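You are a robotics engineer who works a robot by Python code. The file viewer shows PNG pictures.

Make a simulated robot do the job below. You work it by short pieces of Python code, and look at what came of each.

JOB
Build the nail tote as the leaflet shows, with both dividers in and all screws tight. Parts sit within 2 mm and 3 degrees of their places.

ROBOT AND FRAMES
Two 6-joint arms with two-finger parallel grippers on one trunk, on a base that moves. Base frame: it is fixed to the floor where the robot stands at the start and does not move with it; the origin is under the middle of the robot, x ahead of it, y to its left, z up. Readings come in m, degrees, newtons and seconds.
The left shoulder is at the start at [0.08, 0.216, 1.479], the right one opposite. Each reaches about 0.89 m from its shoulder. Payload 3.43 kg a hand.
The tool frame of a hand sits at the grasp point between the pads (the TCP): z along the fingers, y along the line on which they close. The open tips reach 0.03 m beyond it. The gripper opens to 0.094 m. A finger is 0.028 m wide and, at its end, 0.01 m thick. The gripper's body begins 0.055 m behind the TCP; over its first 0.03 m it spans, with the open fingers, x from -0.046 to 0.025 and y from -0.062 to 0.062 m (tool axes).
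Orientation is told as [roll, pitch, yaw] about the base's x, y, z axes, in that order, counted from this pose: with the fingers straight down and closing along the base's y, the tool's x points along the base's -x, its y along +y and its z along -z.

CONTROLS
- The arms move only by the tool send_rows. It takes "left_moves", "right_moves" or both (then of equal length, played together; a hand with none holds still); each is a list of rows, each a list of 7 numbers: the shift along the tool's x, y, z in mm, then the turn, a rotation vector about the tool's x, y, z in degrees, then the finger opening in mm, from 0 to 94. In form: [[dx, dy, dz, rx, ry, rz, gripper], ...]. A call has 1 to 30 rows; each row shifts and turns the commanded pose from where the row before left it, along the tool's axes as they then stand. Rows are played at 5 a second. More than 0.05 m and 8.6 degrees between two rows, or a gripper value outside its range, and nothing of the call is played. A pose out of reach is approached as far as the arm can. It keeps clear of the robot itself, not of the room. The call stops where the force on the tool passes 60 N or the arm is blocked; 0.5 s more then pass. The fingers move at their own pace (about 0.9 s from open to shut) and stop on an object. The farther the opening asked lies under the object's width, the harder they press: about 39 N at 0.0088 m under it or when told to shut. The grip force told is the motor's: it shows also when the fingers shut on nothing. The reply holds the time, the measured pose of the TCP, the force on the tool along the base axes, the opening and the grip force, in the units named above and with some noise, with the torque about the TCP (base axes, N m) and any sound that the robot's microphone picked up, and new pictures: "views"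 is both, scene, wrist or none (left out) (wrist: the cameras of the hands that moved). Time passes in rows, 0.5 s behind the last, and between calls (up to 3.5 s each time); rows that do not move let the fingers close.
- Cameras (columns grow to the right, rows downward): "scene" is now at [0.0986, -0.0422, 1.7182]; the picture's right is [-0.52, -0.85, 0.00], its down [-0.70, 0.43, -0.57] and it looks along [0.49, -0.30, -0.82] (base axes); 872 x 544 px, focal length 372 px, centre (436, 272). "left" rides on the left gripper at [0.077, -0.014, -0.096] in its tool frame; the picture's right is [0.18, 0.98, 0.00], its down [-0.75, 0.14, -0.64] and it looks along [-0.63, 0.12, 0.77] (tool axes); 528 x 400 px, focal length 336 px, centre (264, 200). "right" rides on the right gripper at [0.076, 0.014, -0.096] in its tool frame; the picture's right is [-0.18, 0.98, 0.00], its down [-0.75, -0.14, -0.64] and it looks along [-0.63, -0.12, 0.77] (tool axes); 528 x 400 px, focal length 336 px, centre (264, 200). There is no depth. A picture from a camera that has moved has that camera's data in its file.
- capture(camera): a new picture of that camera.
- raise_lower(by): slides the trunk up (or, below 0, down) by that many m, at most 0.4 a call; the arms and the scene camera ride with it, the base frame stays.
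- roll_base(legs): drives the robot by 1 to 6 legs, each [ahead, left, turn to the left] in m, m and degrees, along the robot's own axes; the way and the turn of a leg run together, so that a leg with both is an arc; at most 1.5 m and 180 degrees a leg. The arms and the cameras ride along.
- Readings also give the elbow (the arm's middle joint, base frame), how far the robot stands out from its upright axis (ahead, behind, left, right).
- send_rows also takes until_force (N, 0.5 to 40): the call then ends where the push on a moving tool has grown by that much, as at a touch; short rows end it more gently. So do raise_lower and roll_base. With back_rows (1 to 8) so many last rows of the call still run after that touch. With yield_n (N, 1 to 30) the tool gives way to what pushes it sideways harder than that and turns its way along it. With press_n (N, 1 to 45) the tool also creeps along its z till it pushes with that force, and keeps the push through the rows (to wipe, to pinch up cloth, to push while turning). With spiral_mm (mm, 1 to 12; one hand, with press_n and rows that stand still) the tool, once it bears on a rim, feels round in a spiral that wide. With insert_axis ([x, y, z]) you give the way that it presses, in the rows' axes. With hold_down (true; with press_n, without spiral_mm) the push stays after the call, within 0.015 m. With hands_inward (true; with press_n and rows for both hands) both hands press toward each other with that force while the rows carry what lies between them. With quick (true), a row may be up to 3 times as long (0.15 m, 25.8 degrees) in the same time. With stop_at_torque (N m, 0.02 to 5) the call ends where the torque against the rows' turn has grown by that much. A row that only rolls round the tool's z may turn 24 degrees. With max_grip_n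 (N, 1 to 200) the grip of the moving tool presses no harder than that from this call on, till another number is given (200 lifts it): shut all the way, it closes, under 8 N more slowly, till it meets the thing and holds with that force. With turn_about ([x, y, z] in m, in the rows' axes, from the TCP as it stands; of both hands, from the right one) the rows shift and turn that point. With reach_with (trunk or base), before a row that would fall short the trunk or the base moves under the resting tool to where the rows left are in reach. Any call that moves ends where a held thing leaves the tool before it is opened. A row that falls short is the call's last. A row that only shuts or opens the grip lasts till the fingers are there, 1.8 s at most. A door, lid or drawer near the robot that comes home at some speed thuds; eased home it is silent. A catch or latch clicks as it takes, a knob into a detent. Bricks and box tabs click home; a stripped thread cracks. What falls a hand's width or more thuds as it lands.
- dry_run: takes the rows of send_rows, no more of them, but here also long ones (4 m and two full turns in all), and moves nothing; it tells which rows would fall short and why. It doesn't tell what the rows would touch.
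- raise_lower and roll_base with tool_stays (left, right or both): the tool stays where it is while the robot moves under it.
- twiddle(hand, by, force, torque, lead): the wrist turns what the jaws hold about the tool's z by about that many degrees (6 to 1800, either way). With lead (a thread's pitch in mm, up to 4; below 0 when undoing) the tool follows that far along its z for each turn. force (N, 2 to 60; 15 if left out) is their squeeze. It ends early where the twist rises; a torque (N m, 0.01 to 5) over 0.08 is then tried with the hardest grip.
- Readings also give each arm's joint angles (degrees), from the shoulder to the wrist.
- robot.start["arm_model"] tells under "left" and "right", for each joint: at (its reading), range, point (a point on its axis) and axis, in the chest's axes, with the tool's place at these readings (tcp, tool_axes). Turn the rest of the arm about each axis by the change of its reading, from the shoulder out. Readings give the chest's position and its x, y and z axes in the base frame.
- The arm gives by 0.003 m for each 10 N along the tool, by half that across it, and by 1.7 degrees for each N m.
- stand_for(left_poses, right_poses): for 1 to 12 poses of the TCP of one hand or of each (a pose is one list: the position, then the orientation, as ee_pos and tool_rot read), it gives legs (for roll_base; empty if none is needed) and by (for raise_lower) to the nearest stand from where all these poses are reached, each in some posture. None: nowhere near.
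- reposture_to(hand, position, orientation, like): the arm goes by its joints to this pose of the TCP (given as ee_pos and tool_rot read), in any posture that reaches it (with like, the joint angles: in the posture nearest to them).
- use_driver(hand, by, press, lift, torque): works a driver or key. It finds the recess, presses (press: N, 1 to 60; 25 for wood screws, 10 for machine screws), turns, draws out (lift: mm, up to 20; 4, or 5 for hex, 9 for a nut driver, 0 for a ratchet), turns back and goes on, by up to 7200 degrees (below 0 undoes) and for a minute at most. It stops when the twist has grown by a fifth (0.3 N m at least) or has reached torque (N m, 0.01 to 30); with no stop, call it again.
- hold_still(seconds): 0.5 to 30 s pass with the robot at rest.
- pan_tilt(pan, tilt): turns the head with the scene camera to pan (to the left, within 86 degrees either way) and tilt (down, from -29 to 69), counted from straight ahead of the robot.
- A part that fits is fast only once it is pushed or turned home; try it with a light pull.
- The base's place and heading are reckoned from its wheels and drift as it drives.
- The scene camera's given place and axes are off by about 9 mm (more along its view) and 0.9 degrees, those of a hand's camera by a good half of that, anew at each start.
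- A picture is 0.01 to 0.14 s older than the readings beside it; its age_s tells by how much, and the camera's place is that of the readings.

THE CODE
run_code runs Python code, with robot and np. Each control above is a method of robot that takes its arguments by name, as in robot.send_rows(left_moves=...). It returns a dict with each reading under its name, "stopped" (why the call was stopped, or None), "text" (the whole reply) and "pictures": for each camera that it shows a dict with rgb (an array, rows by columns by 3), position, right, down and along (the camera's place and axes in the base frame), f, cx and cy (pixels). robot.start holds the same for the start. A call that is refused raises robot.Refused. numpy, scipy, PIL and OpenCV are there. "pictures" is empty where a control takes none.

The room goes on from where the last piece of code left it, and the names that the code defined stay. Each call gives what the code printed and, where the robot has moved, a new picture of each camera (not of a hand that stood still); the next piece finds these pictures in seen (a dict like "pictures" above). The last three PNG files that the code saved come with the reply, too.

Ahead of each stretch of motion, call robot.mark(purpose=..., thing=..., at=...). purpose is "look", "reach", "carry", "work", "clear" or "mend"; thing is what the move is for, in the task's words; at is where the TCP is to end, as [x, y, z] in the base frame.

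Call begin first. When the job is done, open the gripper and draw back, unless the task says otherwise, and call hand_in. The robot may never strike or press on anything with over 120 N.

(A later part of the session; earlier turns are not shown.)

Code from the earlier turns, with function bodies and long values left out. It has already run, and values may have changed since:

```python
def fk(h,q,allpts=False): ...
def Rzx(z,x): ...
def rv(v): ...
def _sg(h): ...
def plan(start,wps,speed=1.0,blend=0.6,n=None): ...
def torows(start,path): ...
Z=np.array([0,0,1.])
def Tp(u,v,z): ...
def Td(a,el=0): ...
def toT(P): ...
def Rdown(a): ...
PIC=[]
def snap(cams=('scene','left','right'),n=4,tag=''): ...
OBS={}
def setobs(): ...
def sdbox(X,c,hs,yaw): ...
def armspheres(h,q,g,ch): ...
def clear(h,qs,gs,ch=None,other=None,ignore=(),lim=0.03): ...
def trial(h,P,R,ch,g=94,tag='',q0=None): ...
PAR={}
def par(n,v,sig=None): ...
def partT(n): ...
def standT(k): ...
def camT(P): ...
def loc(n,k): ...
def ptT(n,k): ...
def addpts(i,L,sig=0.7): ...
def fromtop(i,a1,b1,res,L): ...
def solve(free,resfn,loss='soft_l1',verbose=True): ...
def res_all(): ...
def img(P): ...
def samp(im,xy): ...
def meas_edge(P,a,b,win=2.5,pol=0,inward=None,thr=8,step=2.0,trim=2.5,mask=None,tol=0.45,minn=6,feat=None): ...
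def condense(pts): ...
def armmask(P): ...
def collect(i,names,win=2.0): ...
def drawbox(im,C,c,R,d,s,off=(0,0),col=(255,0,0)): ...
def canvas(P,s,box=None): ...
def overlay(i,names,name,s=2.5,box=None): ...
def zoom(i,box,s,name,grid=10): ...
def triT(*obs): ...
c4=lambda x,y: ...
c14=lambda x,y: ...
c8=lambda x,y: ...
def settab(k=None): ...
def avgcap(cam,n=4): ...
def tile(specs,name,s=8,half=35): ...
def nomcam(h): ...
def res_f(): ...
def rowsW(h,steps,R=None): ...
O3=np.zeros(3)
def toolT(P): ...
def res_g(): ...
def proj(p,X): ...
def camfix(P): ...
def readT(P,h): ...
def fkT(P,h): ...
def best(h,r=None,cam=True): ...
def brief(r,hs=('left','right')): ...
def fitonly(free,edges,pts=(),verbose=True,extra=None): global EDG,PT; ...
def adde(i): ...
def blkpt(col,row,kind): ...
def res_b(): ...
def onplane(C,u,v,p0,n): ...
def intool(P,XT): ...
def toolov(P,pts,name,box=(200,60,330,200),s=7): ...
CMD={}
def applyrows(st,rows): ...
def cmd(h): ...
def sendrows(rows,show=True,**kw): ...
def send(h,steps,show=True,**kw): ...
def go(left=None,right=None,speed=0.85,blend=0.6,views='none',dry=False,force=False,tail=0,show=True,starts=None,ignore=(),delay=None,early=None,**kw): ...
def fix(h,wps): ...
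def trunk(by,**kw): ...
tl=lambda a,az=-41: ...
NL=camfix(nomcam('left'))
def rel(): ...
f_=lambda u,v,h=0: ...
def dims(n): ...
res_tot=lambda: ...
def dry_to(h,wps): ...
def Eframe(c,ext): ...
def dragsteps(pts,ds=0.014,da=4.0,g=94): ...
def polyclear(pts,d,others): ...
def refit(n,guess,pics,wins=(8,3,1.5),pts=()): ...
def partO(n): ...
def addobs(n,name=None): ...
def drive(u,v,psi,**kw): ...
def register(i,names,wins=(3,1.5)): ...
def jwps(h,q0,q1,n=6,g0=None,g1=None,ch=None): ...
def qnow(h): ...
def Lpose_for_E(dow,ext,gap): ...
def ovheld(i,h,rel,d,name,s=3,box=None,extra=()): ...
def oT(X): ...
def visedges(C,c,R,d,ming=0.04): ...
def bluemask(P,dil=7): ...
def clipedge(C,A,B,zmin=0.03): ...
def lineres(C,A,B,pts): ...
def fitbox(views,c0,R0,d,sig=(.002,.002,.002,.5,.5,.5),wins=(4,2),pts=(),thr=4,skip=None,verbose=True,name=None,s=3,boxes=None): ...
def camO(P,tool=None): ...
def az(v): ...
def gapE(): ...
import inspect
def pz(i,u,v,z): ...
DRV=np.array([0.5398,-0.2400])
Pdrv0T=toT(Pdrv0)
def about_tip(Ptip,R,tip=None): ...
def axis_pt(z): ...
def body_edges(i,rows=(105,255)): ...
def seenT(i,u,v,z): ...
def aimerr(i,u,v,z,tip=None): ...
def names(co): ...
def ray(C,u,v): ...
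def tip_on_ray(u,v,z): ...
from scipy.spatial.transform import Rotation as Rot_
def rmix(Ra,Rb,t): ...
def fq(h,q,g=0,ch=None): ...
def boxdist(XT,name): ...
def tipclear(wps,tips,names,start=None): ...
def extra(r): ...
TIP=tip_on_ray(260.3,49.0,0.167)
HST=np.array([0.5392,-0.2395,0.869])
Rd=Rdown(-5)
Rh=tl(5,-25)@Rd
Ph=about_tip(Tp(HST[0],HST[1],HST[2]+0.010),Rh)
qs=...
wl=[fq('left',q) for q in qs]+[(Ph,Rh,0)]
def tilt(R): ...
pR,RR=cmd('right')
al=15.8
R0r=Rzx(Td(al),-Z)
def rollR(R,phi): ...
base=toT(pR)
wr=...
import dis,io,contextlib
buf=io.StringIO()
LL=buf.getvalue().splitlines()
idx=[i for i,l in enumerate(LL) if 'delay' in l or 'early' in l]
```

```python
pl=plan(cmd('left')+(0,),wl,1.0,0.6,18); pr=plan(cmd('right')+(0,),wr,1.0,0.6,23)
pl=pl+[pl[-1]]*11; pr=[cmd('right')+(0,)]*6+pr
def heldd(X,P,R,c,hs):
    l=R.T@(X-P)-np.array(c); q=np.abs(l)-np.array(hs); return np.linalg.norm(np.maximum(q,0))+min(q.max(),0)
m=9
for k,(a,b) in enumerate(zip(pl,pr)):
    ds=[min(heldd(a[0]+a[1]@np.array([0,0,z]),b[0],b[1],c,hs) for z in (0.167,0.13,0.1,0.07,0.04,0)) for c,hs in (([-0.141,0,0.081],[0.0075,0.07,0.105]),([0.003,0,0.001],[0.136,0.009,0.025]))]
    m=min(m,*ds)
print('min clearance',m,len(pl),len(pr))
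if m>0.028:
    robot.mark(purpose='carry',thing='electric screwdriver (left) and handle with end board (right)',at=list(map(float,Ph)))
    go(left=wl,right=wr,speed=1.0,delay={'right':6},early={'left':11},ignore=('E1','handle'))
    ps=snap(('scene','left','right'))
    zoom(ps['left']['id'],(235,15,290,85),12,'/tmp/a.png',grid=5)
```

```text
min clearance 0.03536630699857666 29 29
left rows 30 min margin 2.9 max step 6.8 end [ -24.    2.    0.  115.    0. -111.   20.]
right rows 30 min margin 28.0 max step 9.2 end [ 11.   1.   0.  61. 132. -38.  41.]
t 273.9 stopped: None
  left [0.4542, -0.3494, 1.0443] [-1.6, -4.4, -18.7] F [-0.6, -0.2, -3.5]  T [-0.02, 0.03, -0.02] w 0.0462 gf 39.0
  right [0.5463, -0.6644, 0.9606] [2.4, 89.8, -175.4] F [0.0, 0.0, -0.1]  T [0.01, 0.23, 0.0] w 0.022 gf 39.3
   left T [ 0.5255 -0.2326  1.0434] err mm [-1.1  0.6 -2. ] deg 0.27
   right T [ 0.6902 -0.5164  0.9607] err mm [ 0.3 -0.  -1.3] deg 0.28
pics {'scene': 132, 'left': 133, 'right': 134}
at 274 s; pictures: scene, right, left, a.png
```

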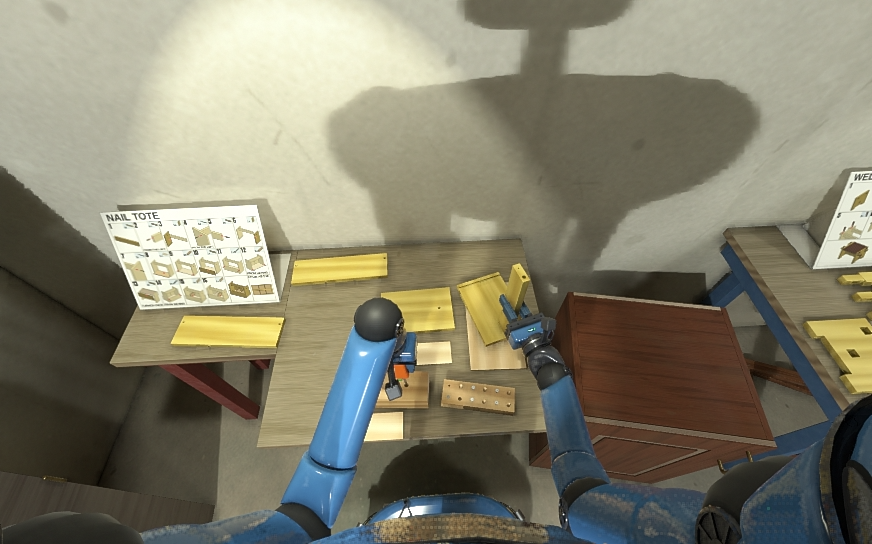

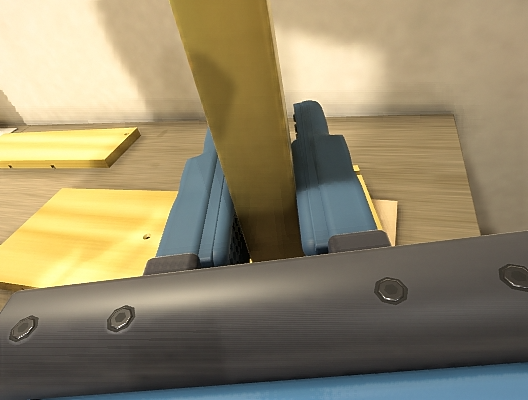

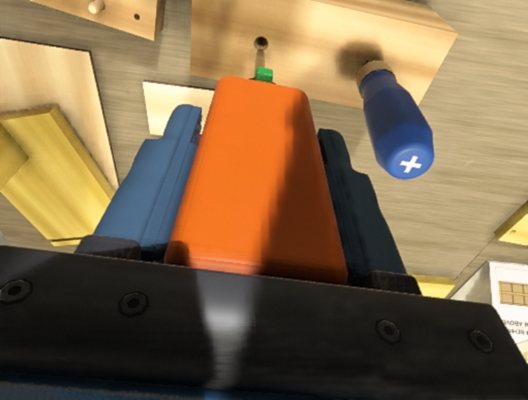

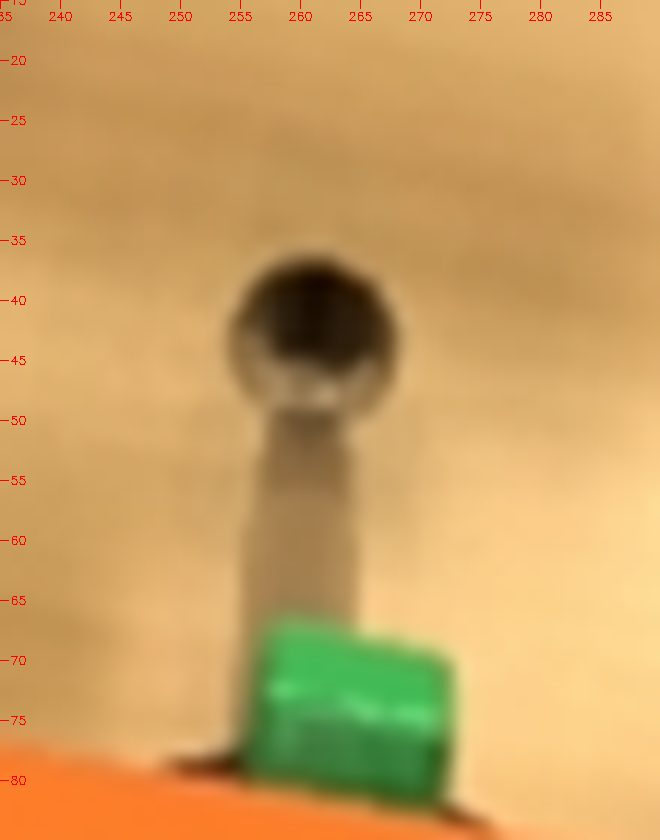

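```python
XT,xt,e=aimerr(133,261.1,43.3,0.869); print(XT,xt,e)
pm,Rm=best('left'); pc,Rc=cmd('left')
tipc=pc+Rc@TIP+np.array([e[0],e[1],0])      # commanded tip that puts the real tip over the hole
zt=toT(pm+Rm@TIP)[2]; print('tip z',zt)
def steps_from(start,pts):
    st=[];pp,RR_=start
    for P_,R_,g_ in pts:
        st.append((P_-pp,Rot_.from_matrix(R_@RR_.T).as_rotvec(degrees=True),g_)); pp,RR_=P_,R_
    return st
pts=[(about_tip(tipc+Z*(z-zt),tl(a,-25)@Rd),tl(a,-25)@Rd,0) for z,a in ((0.872,4.2),(0.862,2.8),(0.85,1.2),(0.835,0),(0.82,0),(0.81,0),(0.803,0))]
robot.mark(purpose='carry',thing='electric screwdriver',at=list(map(float,pts[-1][0])))
r=send('left',steps_from((pc,Rc),pts),until_force=4)
p,R=best('left'); print('tcp T',toT(p),'was',Pdrv0T)
```

```text
[ 0.5367 -0.2384  0.869 ] [ 0.0024 -0.0002  0.1743] [-0.0011  0.0004 -0.0075]
tip z 0.8769590679135008
t 277.8 stopped: stopped in row 7 (left hand): the force on the tool changed by as much as was asked; the commanded pose now lies on the row's line, as far along as the tool got
  left [0.4653, -0.3595, 0.9734] [0.0, 0.4, -18.8] F [-0.5, -0.4, -2.0]  T [0.07, 0.05, 0.01] w 0.0462 gf 38.5
  right [0.5465, -0.6639, 0.961] [0.8, 89.5, -177.1] F [0.7, -0.4, 0.8]  T [-0.02, 0.15, -0.02] w 0.0219 gf 39.2
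  > stopped in row 7 (left hand): the force on the tool changed by as much as was asked; the commanded pose now lies on the row's line, as far along as the tool got
tcp T [ 0.5383 -0.2393  0.9737] was [ 0.5378 -0.2394  0.9728]
at 278 s; pictures: scene, left
```

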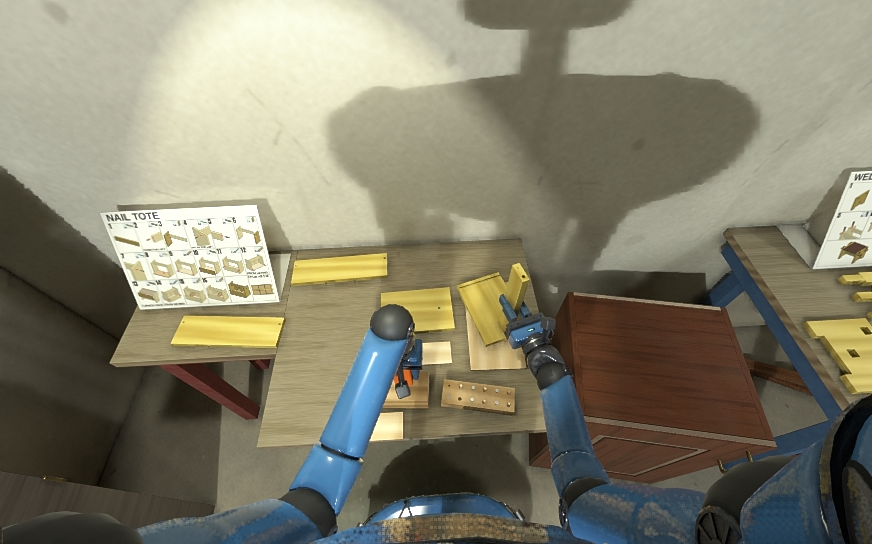

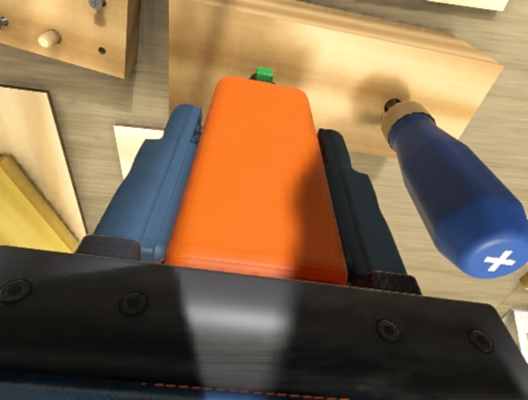

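```python
OBS['orange']=([0.5397,-0.24,0.95],[0.022,0.022,0.076],-5)
pr0,_=best('right')
robot.mark(purpose='carry',thing='handle with end board',at=list(map(float,pr0-Z*0.009)))
rows={'left':rowsW('left',[(O3,O3,64)]*5),'right':rowsW('right',[(-Z*0.003,O3,0)]*5)}
r=sendrows(rows,until_force=4)
p,R=best('right'); print('R tcp',toT(p),np.round(R,3))
ps=snap(('scene','left','right'))
zoom(ps['scene']['id'],(440,250,560,420),6,'/tmp/a.png',grid=10)
```

```text
t 279.3 stopped: stopped in row 5 (right hand): the force on the tool changed by as much as was asked; the commanded pose now lies on the row's line, as far along as the tool got
  left [0.4651, -0.3586, 0.9737] [0.2, 0.1, -18.8] F [0.2, -0.6, -0.1]  T [-0.03, -0.02, -0.01] w 0.0641 gf 0.1
  right [0.5463, -0.6647, 0.9542] [47.8, 89.9, -130.0] F [1.3, 0.1, 0.1]  T [0.14, -0.44, 0.15] w 0.0218 gf 39.1
  > stopped in row 5 (right hand): the force on the tool changed by as much as was asked; the commanded pose now lies on the row's line, as far along as the tool got
R tcp [ 0.6903 -0.5168  0.9534] [[ 0.001  0.038  0.999]
 [ 0.001 -0.999  0.038]
 [ 1.     0.001 -0.001]]
pics {'scene': 135, 'left': 136, 'right': 137}
at 279 s; pictures: scene, right, left, a.png
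```

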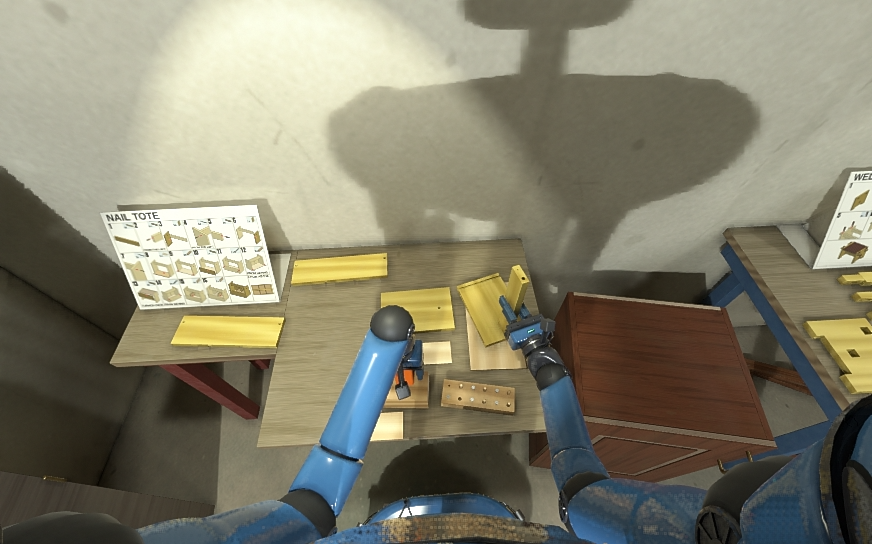

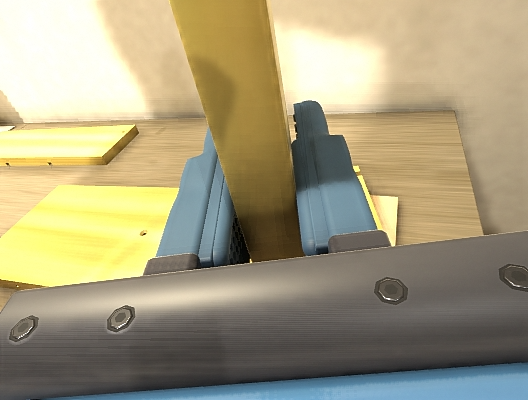

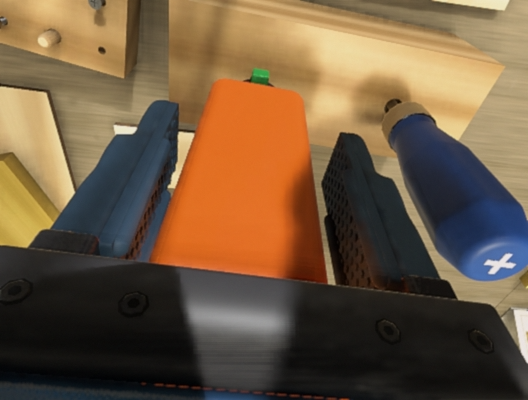

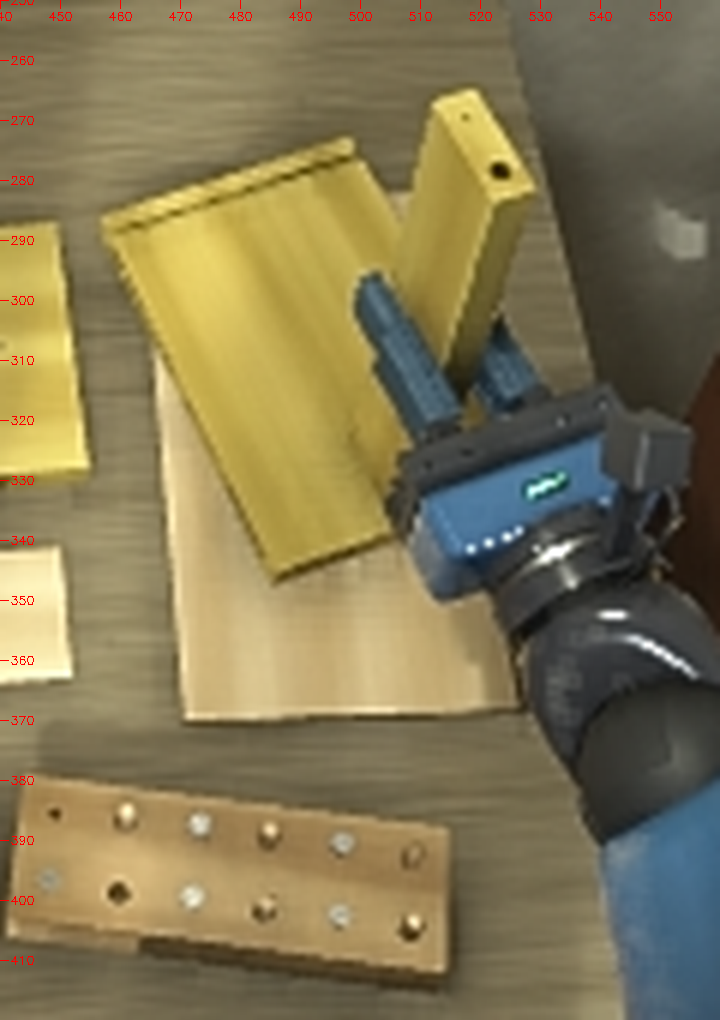

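```python
BD={}
obs_=[((0,0),448.2,396.5,0.8383),((2,1),473.3,387.2,0.8383),((2,0),472.0,399.4,0.8383),((4,1),497.0,390.4,0.8383),((4,0),496.6,402.4,0.8383)]
src=np.array([blkpt(c,r_,'screw')[:2] for (c,r_),u,v,z in obs_]); dst=np.array([seenT(135,u,v,z)[:2] for k_,u,v,z in obs_])
def fit2(src,dst):
    a,b=src.mean(0),dst.mean(0); H=(src-a).T@(dst-b); th=np.arctan2(H[0,1]-H[1,0],H[0,0]+H[1,1]); Rm=np.array([[np.cos(th),-np.sin(th)],[np.sin(th),np.cos(th)]]); return Rm,b-Rm@a,np.degrees(th)
BR,Bt,bth=fit2(src,dst); print(bth,np.round((dst-src)*1000,1))
def blk(c,r_,kind):
    P_=np.array(blkpt(c,r_,kind),float); P_[:2]=BR@P_[:2]+Bt; return P_
Dw=blk(1,1,'dowel'); print(Dw, 'hand cam',seenT(136,45.5,41.0,0.845))
BYAW=-10.3+bth
Rb=Rdown(BYAW)
Phov=Tp(Dw[0],Dw[1],Dw[2]+0.0215+0.03)
wl=[(Tp(DRV[0],DRV[1],1.02),tl(2,-25)@Rd,66),(Tp(DRV[0],DRV[1]-0.002,1.068),tl(10,-25)@Rd,66),(Tp(0.54,-0.30,1.072),tl(9,-32)@Rdown(-7),50),(Tp(0.538,-0.36,1.02),tl(2,-38)@Rb,30),(Tp(Dw[0],Dw[1],0.95),Rb,24),(Phov,Rb,24)]
pr0,Rr0=cmd('right')
go(left=wl,right=[(pr0-Z*0.0015,Rr0,0)],dry=True)
```

```text
-1.07244436645129 [[ 3.6 -2.4]
 [ 3.4 -3.2]
 [ 2.9 -1.5]
 [ 1.6 -2.3]
 [ 1.8 -1.7]]
[ 0.5362 -0.3748  0.8447] hand cam [ 0.5356 -0.3713  0.845 ]
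left rows 10 min margin 4.6 max step 8.8 end [-40.  17.   0.  68.  -0. -85.  29.]
right rows 10 min margin 30.3 max step 0.1 end [ 11.   2.   0.  58. 134. -40.  39.]
  near: {'blue': (0.015, 'fingerb', 0), 'orange': (0.005, 'fingerb', 0), 'sblock': (0.017, 'finger', 9)}
  near: {'handle': (-0.015, 'fingerb', 9)}
every row is in reach
at 279 s; pictures: scene
```

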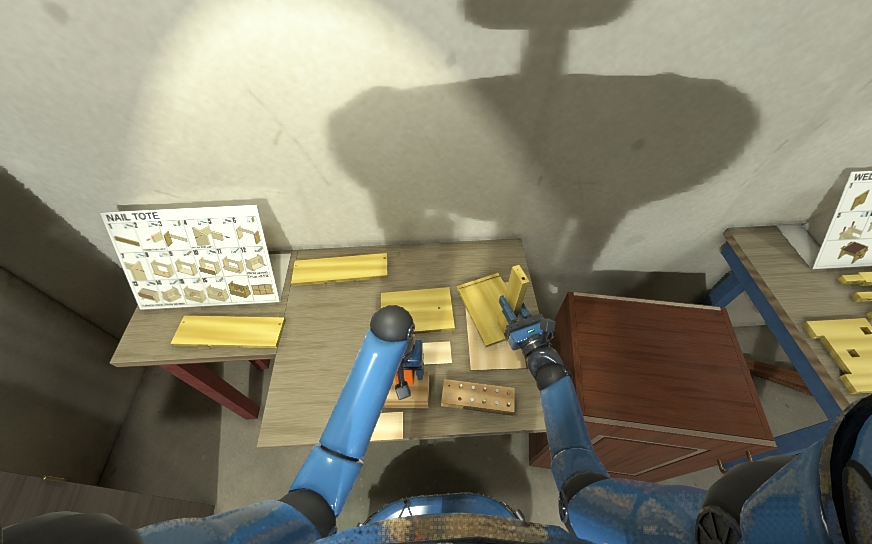

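```python
OBS['E1']=([0.768,-0.495,0.812],[0.105,0.07,0.0075],16.0)
OBS['handle']=([0.691,-0.517,0.955],[0.025,0.009,0.137],16)
robot.mark(purpose='reach',thing='dowel',at=list(map(float,Phov-Z*0.03)))
go(left=wl,right=[(pr0-Z*0.0015,Rr0,0)],speed=0.7,ignore=('handle',))
ps=snap(('scene','left'))
i=ps['left']['id']
print(proj(camT(PIC[i]),Dw))
zoom(i,(210,60,320,170),8,'/tmp/a.png',grid=10)
```

```text
left rows 12 min margin 4.6 max step 7.2 end [-40.  17.   0.  68.  -0. -85.  29.]
right rows 12 min margin 30.3 max step 0.1 end [ 11.   2.   0.  58. 134. -40.  39.]
  near: {'blue': (0.015, 'fingerb', 0), 'orange': (0.005, 'fingerb', 0), 'sblock': (0.017, 'finger', 11)}
t 283.1 stopped: None
  left [0.4312, -0.4897, 0.8948] [-0.1, 0.1, -25.2] F [0.1, -1.1, -0.1]  T [0.01, -0.01, -0.02] w 0.0243 gf 0.0
  right [0.5458, -0.6635, 0.9537] [13.1, 89.9, -165.0] F [-0.7, -0.7, 5.0]  T [0.01, 0.04, -0.03] w 0.022 gf 39.2
   left T [ 0.536  -0.3747  0.8947] err mm [-0.2  0.1 -1.6] deg 0.13
   right T [ 0.689  -0.5159  0.9533] err mm [-1.1  1.1  1.3] deg 0.17
pics {'scene': 138, 'left': 139}
[256.9701 123.7606]
at 283 s; pictures: scene, right, left, a.png
```

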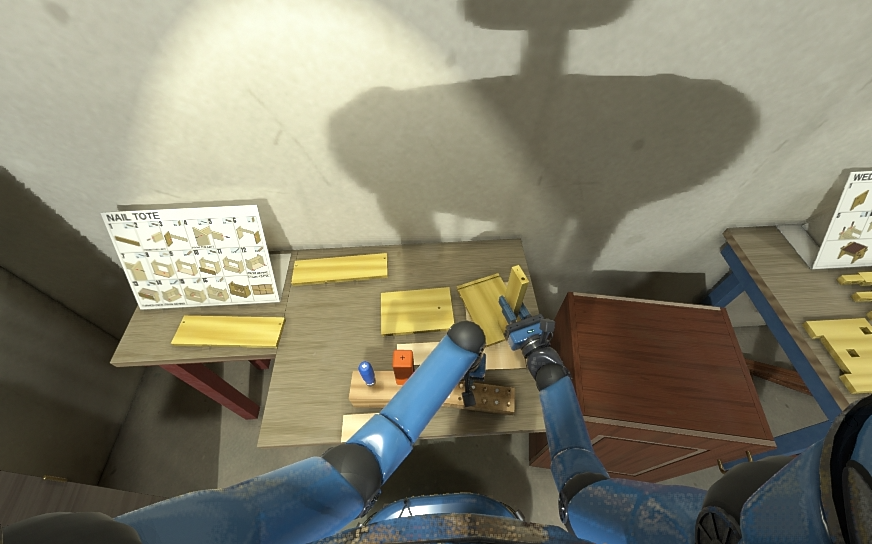

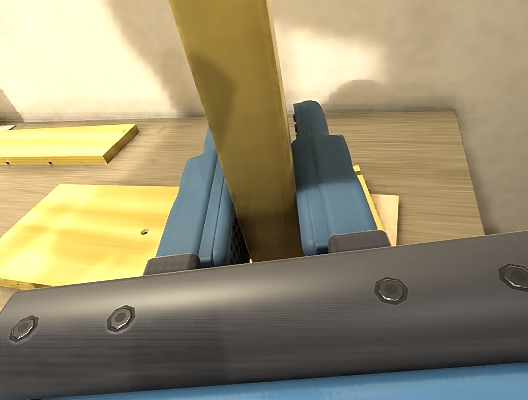

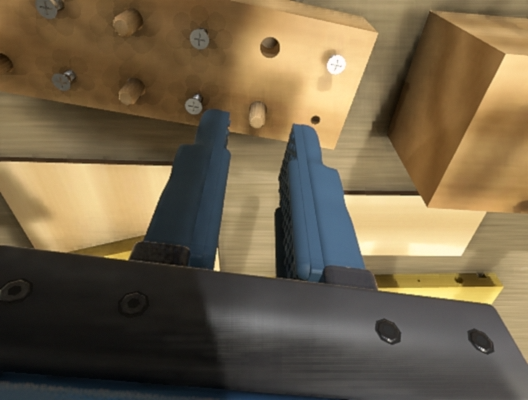

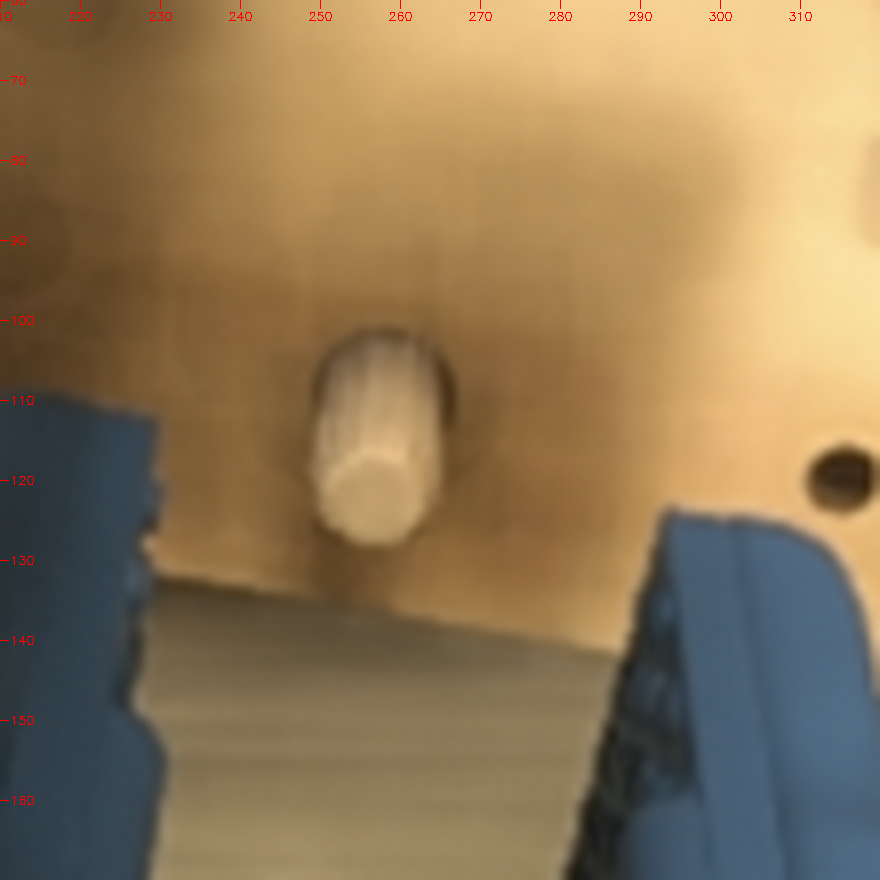

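```python
XT,xt,e=aimerr(139,256.8,122.4,0.8447,np.array([0,0,0.0215])); print(XT,xt,e)
pm,Rm=best('left')
r=send('left',[(e*0.6,O3,24),(e*0.4,O3,20),(O3,O3,0)])
print(toT(best('left')[0]))
ps=snap(('left',))
zoom(ps['left']['id'],(210,90,310,190),8,'/tmp/a.png',grid=10)
zoom(138,(500,255,540,295),16,'/tmp/b.png',grid=5)
```

```text
[ 0.5355 -0.3749  0.8447] [ 0.001  -0.0004  0.0503] [-0.0011  0.0001 -0.0288]
t 284.4 stopped: None
  left [0.4308, -0.4901, 0.8679] [-0.1, 0.1, -25.2] F [0.5, -1.0, 1.0]  T [0.0, -0.02, 0.0] w 0.0062 gf 39.2
  right [0.5458, -0.6635, 0.9537] [16.5, 89.9, -161.3] F [-1.1, -0.5, 5.6]  T [0.02, 0.46, 0.06] w 0.022 gf 39.4
[ 0.5357 -0.3742  0.8673]
pics {'left': 140}
at 284 s; pictures: scene, right, left, a.png, b.png
```

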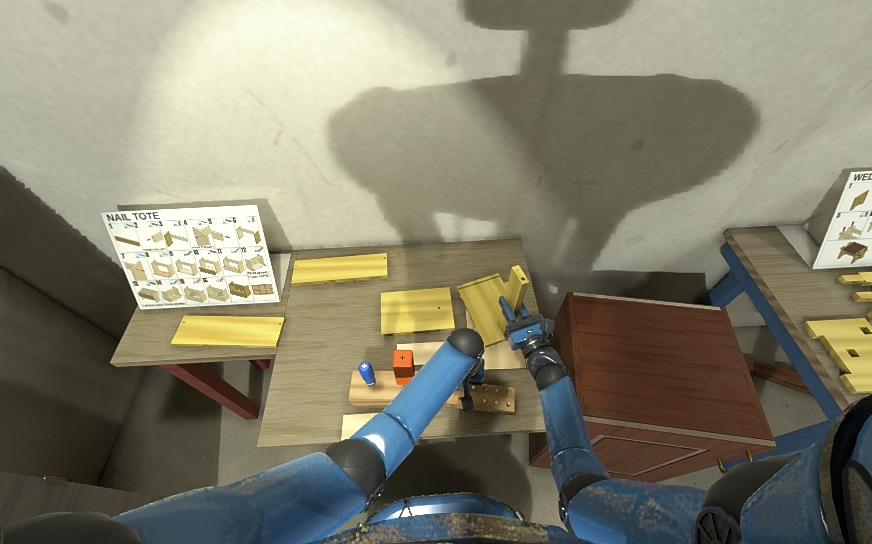

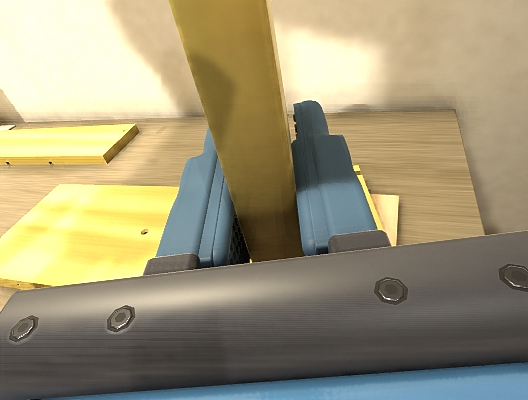

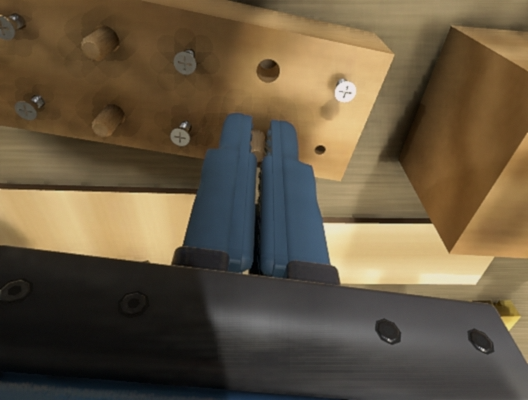

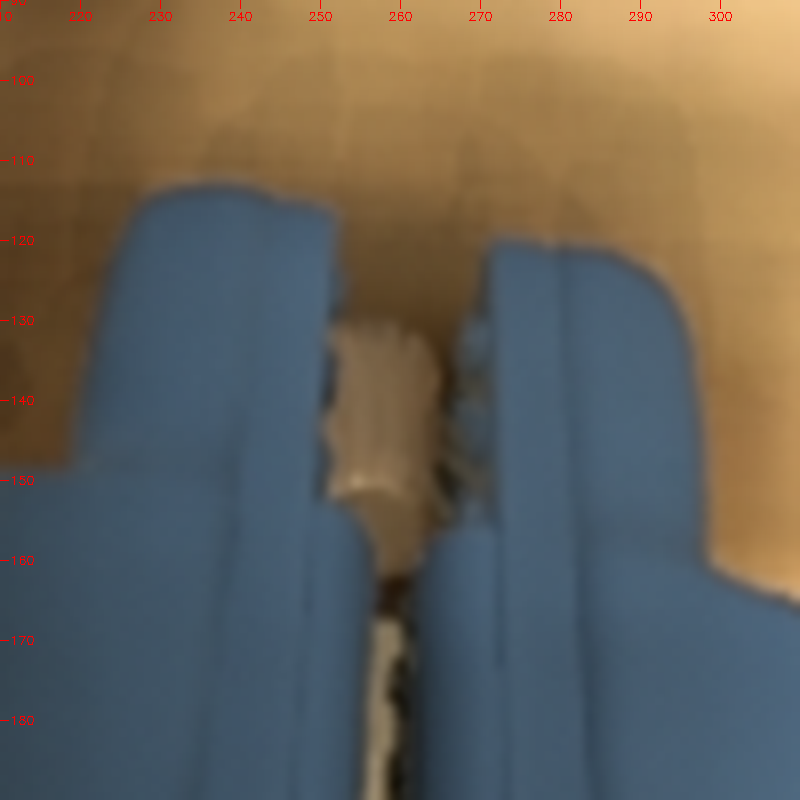

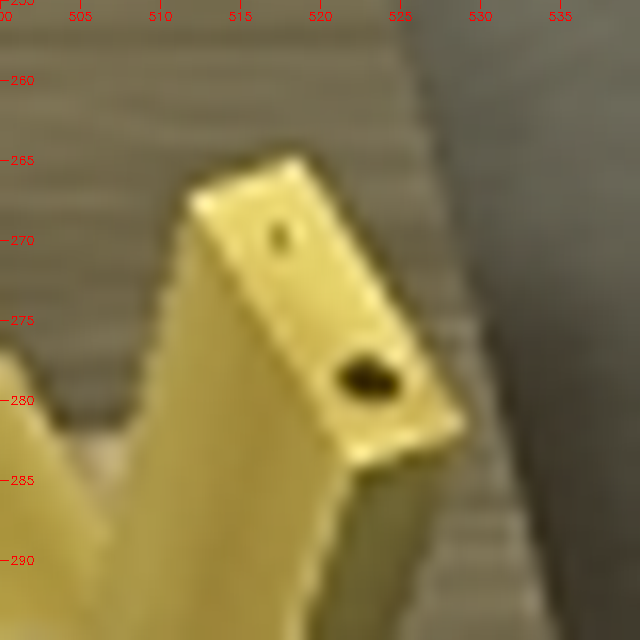

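```python
HD=seenT(138,523.0,278.6,1.090); HP=seenT(138,517.4,269.8,1.090); print(HD,HP,np.degrees(np.arctan2(*(HP-HD)[1::-1])))
DEND=np.array([0,0,0.0526])
Rv=Rdown(-50)
Phov=Tp(HD[0],HD[1],1.090+0.012+0.0526)
pc,Rc=cmd('left')
wl=[(pc+Z*0.03,Rc,0),(pc+Z*0.06,Rc,0),(Tp(0.575,-0.39,1.04),tl(2,-38)@Rdown(-25),0),(Tp(0.63,-0.435,1.145),tl(6,-38)@Rdown(-40),0),(Tp(0.668,-0.495,1.175),tl(1,-40)@Rdown(-48),0),(Phov,Rv,0)]
print(tipclear(wl[:-1],[DEND],['handle']))
robot.mark(purpose='carry',thing='dowel',at=list(map(float,Phov-Z*0.03)))
go(left=wl,speed=0.7,tail=1)
ps=snap(('scene','left'))
i=ps['left']['id']
print(proj(camT(PIC[i]),HD))
zoom(i,(215,70,305,170),9,'/tmp/a.png',grid=10)
zoom(ps['scene']['id'],(500,245,545,295),16,'/tmp/b.png',grid=5)
```

```text
[ 0.68   -0.5188  1.09  ] [ 0.7049 -0.5113  1.09  ] 16.7469845123972
(np.float64(0.03519760058249043), 'handle', array([ 0.669, -0.496,  1.122]))
left rows 14 min margin 3.6 max step 17.1 end [-42.  62.   0.  34.   0. -96.  -8.]
  near: {'sblock': (0.005, 'finger', 0)}
t 287.6 stopped: None
  left [0.5352, -0.6624, 1.1582] [-0.1, -0.2, -63.8] F [-0.5, -0.1, 0.7]  T [0.02, 0.03, 0.0] w 0.0062 gf 38.7
  right [0.5459, -0.6634, 0.9537] [14.7, 89.8, -163.2] F [-0.2, -1.1, 4.2]  T [-0.02, 0.21, 0.16] w 0.022 gf 38.8
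   left T [ 0.6788 -0.5179  1.158 ] err mm [-0.9  1.2  3.4] deg 0.23
pics {'scene': 141, 'left': 142}
[257.2775 107.2215]
at 288 s; pictures: scene, left, a.png, b.png
```

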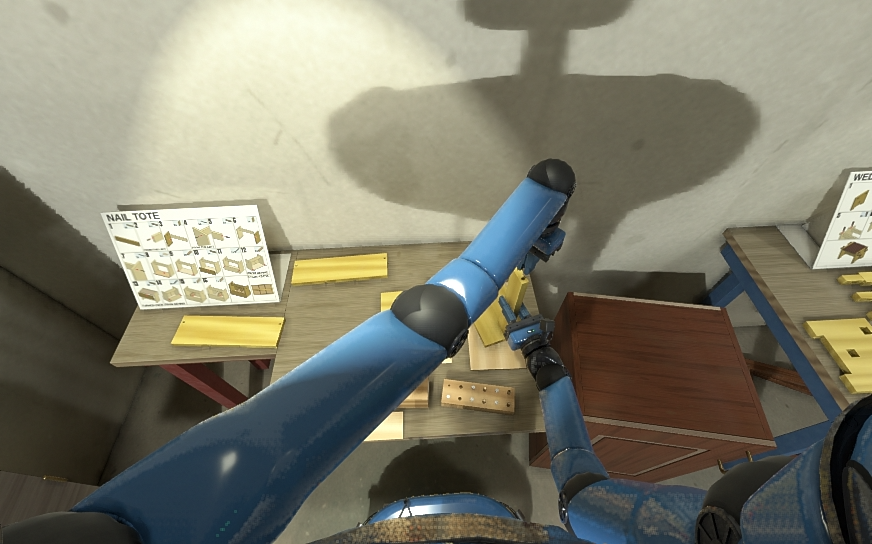

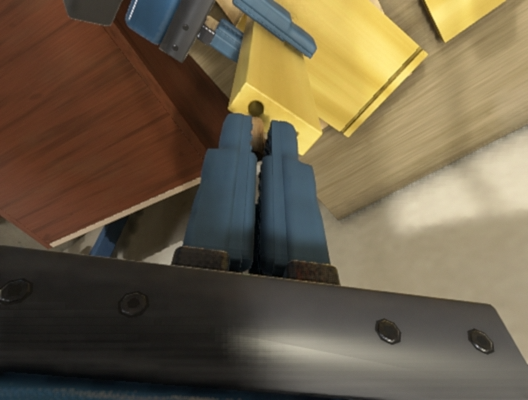

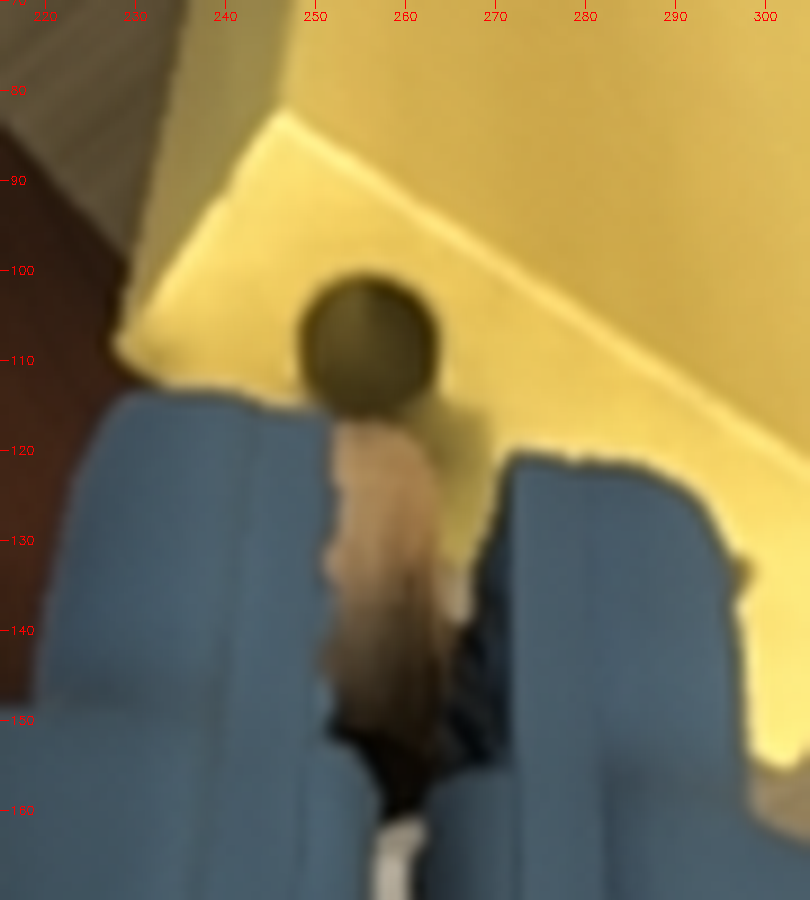

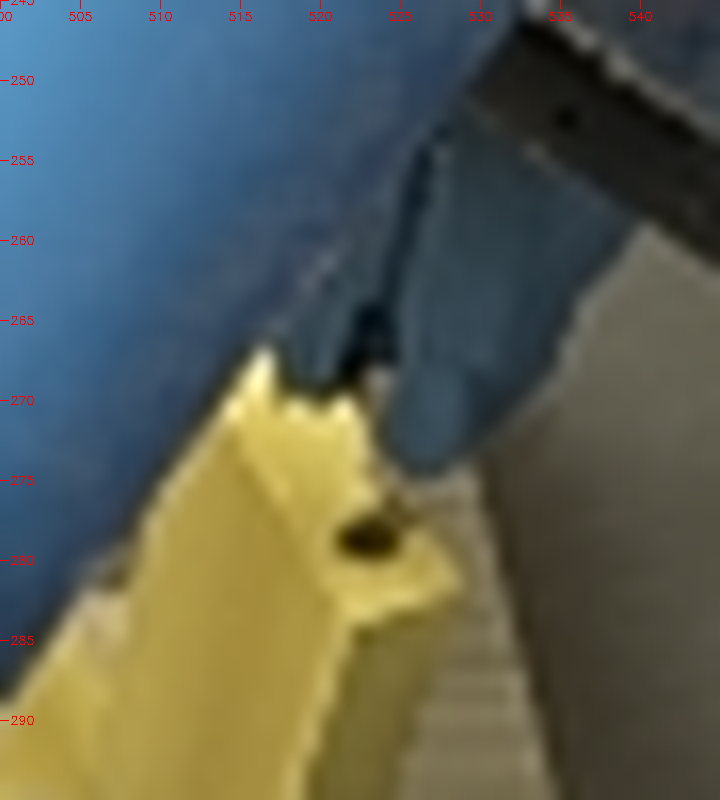

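```python
print(proj(NL,np.array([0,0,0.0526])),proj(NL,np.array([0.004,0,0.0516])),proj(NL,np.array([0,0.004,0.0516])),proj(NL,np.array([0,0,0.0226])))
print(triT((142,255.9,108.5),(141,523.0,278.7)))
XT,xt,e=aimerr(142,255.9,108.5,1.090,np.array([0.0002,-0.0004,0.0526])); print(XT,xt,e)
```

```text
[257.3765 122.4537] [258.8037 115.8087] [265.5666 124.872 ] [255.8135 156.6127]
(array([ 0.6802, -0.5195,  1.0895]), array([0.4, 0.4]))
[ 0.68   -0.5198  1.09  ] [-0.0008 -0.001   0.0688] [-0.0001 -0.0012 -0.0162]
at 288 s; pictures: none, as the robot has not moved
```

```python
pa,Ra=best('left')
robot.mark(purpose='work',thing='dowel',at=list(map(float,pa-Z*0.03)))
steps=[(np.array([e[0],e[1],-0.008]),O3,0)]+[(-Z*0.004,O3,0)]*8
r=send('left',steps,until_force=16)
p,R=best('left'); print('moved',np.round((p-pa)*1000,1),'tcp T',toT(p))
ps=snap(('left',))
zoom(ps['left']['id'],(215,80,305,180),9,'/tmp/a.png',grid=10)
```

```text
t 289.8 stopped: stopped in row 8 (left hand): the force on the tool changed by as much as was asked; the commanded pose now lies on the row's line, as far along as the tool got
  left [0.5356, -0.6646, 1.1329] [-0.1, -0.1, -63.8] F [-0.8, 1.7, -0.3]  T [0.04, 0.03, -0.02] w 0.0062 gf 39.3
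  right [0.547, -0.6644, 0.9536] [-14.0, 89.9, 168.3] F [-1.5, 0.9, 3.7]  T [0.02, 0.09, -0.02] w 0.022 gf 38.7
  > stopped in row 8 (left hand): the force on the tool changed by as much as was asked; the commanded pose now lies on the row's line, as far along as the tool got
moved [  0.   -1.4 -24.3] tcp T [ 0.6791 -0.5192  1.1337]
pics {'left': 143}
at 290 s; pictures: scene, right, left, a.png
```

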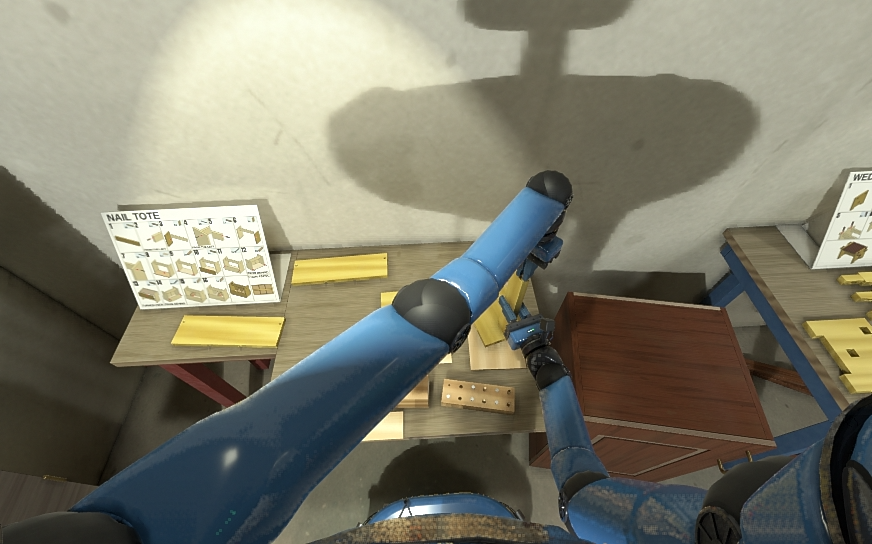

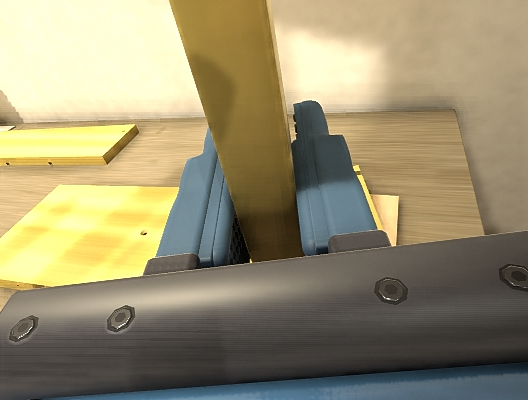

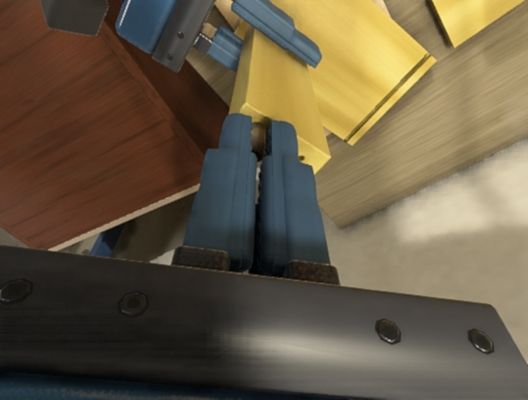

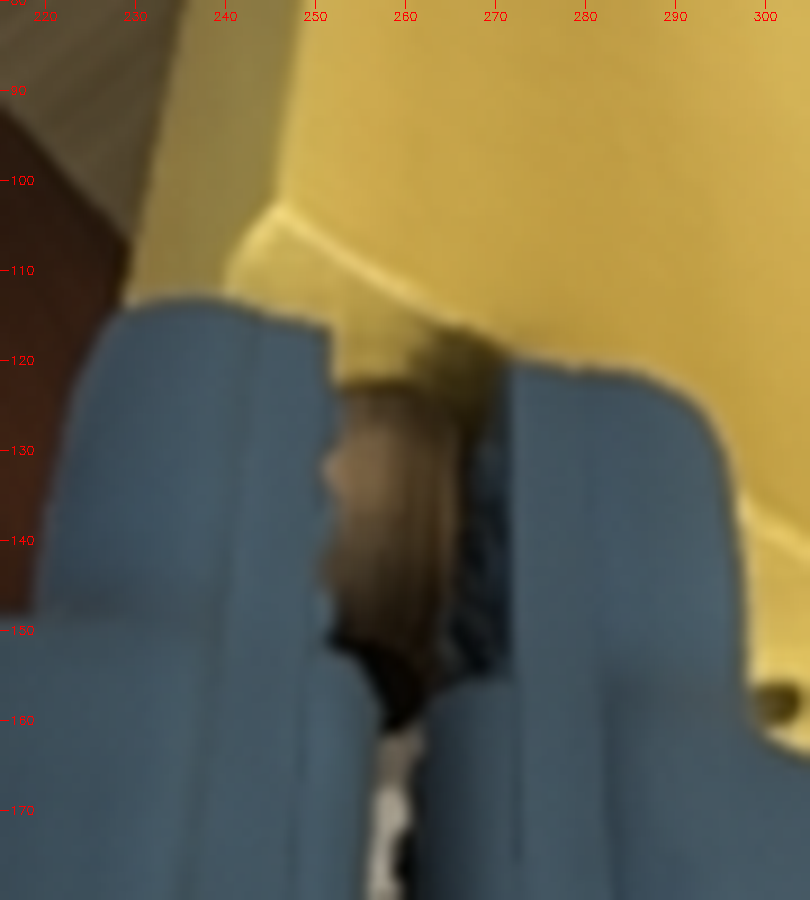

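```python
r=send('left',[(O3,O3,18),(Z*0.007,O3,18),(Z*0.007,O3,18),(O3,O3,0)])
print(toT(best('left')[0]))
r=send('left',[(O3,O3,0)]*12,press_n=45)
p,R=best('left'); print('tcp T',toT(p),'above face',toT(p)[2]-1.090)
```

```text
t 291.9 stopped: None
  left [0.5346, -0.6655, 1.1478] [0.0, -0.3, -63.8] F [0.2, 0.5, 0.6]  T [0.02, 0.02, -0.02] w 0.0 gf 29.1
  right [0.5472, -0.6644, 0.9535] [13.9, 89.8, -164.0] F [-2.6, 0.1, 4.4]  T [0.03, -0.11, 0.0] w 0.022 gf 39.3
[ 0.6798 -0.5201  1.1476]
t 294.6 stopped: None
  left [0.5356, -0.6681, 1.1298] [0.1, -0.4, -63.8] F [-6.6, 11.4, 44.5] [-3.95, 6.83, 29.91] T [0.39, 0.23, -0.05] w 0.0 gf 28.6
  right [0.5458, -0.664, 0.9549] [-64.3, 89.8, 117.6] F [8.2, -10.7, 0.4] [4.84, -6.5, 0.81] T [0.21, 0.08, 0.18] w 0.0217 gf 39.5
tcp T [ 0.6801 -0.5218  1.1293] above face 0.039317478177029797
at 295 s; pictures: scene, right, left
```

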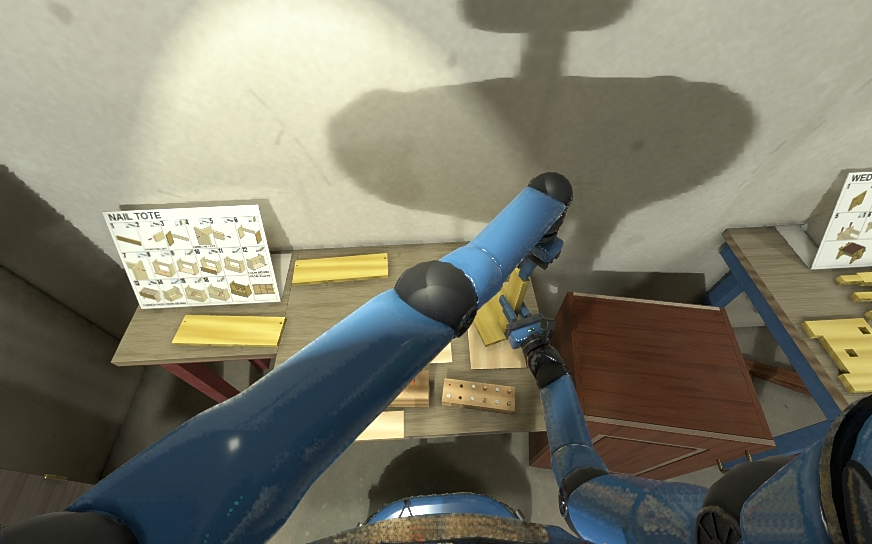

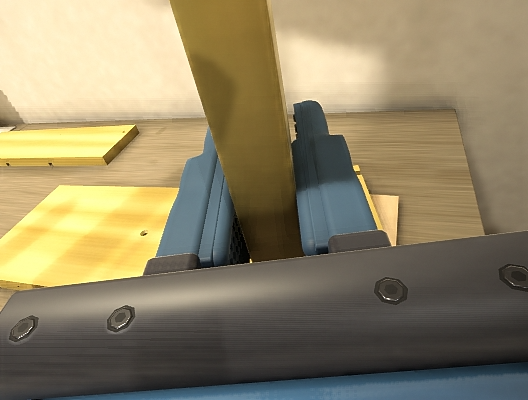

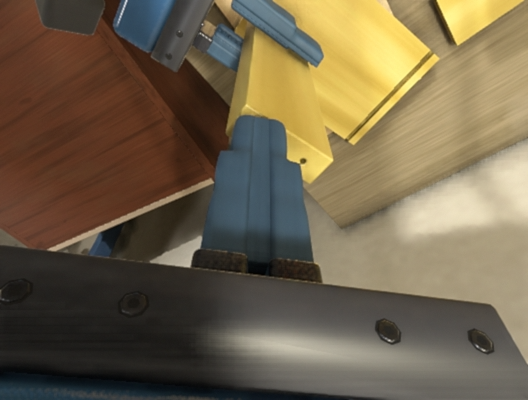

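```python
r=send('left',[(O3,O3,0)]*3,press_n=45)
p,R=best('left'); print('tcp T',toT(p),'above face',toT(p)[2]-1.090, extra(r))
ps=snap(('scene','left'))
```

```text
t 295.5 stopped: None
  left [0.5356, -0.6683, 1.1297] [0.1, -0.4, -63.8] F [-7.0, 11.3, 44.6] [-7.29, 11.75, 43.97] T [0.41, 0.26, -0.03] w 0.0 gf 29.2
  right [0.5458, -0.6641, 0.9549] [-66.0, 89.9, 116.1] F [7.8, -10.9, -0.6] [7.87, -10.11, -0.15] T [0.22, 0.0, 0.15] w 0.0217 gf 39.2
tcp T [ 0.6803 -0.5221  1.1292] above face 0.03919693866043339 {'stopped': None, 't': 295.5}
pics {'scene': 144, 'left': 145}
at 295 s; pictures: scene
```

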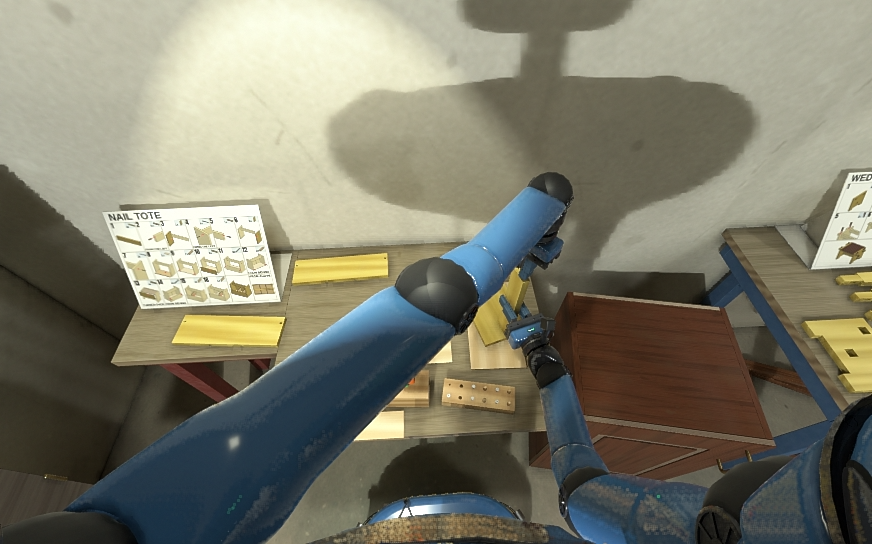

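```python
pa,Ra=best('left')
robot.mark(purpose='clear',thing='dowel',at=list(map(float,pa+Z*0.03)))
r=send('left',[(Z*0.012,O3,0),(Z*0.014,O3,0),(Z*0.015,O3,30),(Z*0.015,O3,60)])
CMD.clear()
ps=snap(('scene','left'))
print(toT(best('left')[0]), toT(best('right')[0]))
zoom(ps['left']['id'],(215,60,325,170),8,'/tmp/a.png',grid=10)
print(PAR['E2'], PAR['D2'], PAR.get('D1b'), PAR['S1'], PAR['S2'], PAR['B'])
print(refit.__doc__, fitbox.__doc__, register.__doc__, overlay.__doc__, drive.__doc__, dragsteps.__doc__, polyclear.__doc__, Lpose_for_E.__doc__, Eframe.__doc__)
overlay(138,['E2','D2','S1','S2'],'/tmp/b.png',s=4,box=(160,240,470,380))
```

```text
t 296.7 stopped: None
  left [0.5351, -0.6649, 1.1616] [0.2, -0.3, -63.9] F [0.1, -0.1, -0.7]  T [-0.04, 0.01, -0.01] w 0.0604 gf 0.0
  right [0.546, -0.6635, 0.9549] [12.9, 89.8, -165.1] F [-1.5, -0.2, 1.7]  T [-0.02, -0.42, 0.03] w 0.0219 gf 38.8
pics {'scene': 146, 'left': 147}
[ 0.6793 -0.5193  1.1619] [ 0.6903 -0.516   0.954 ]
[  0.7807  -0.2705 -88.756 ] [  0.6461  -0.2845 -91.1787] [  0.4632  -0.1478 -91.1576] [  0.7561   0.2721 -95.8059] [  0.9558  -0.0319 -88.5624] [ 0.7263 -0.4891 -2.4349]
None views: [(picture, camera in the frame of c0)]; sig in the box's own axes; pts: (view index, local point, u, v) None None None pts: [(u,v,ext)] path of the pressed point; returns world steps None None end board: x toward its top, y toward its right (back) edge, z up; odometry frame
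at 297 s; pictures: scene, right, left, a.png, b.png
```

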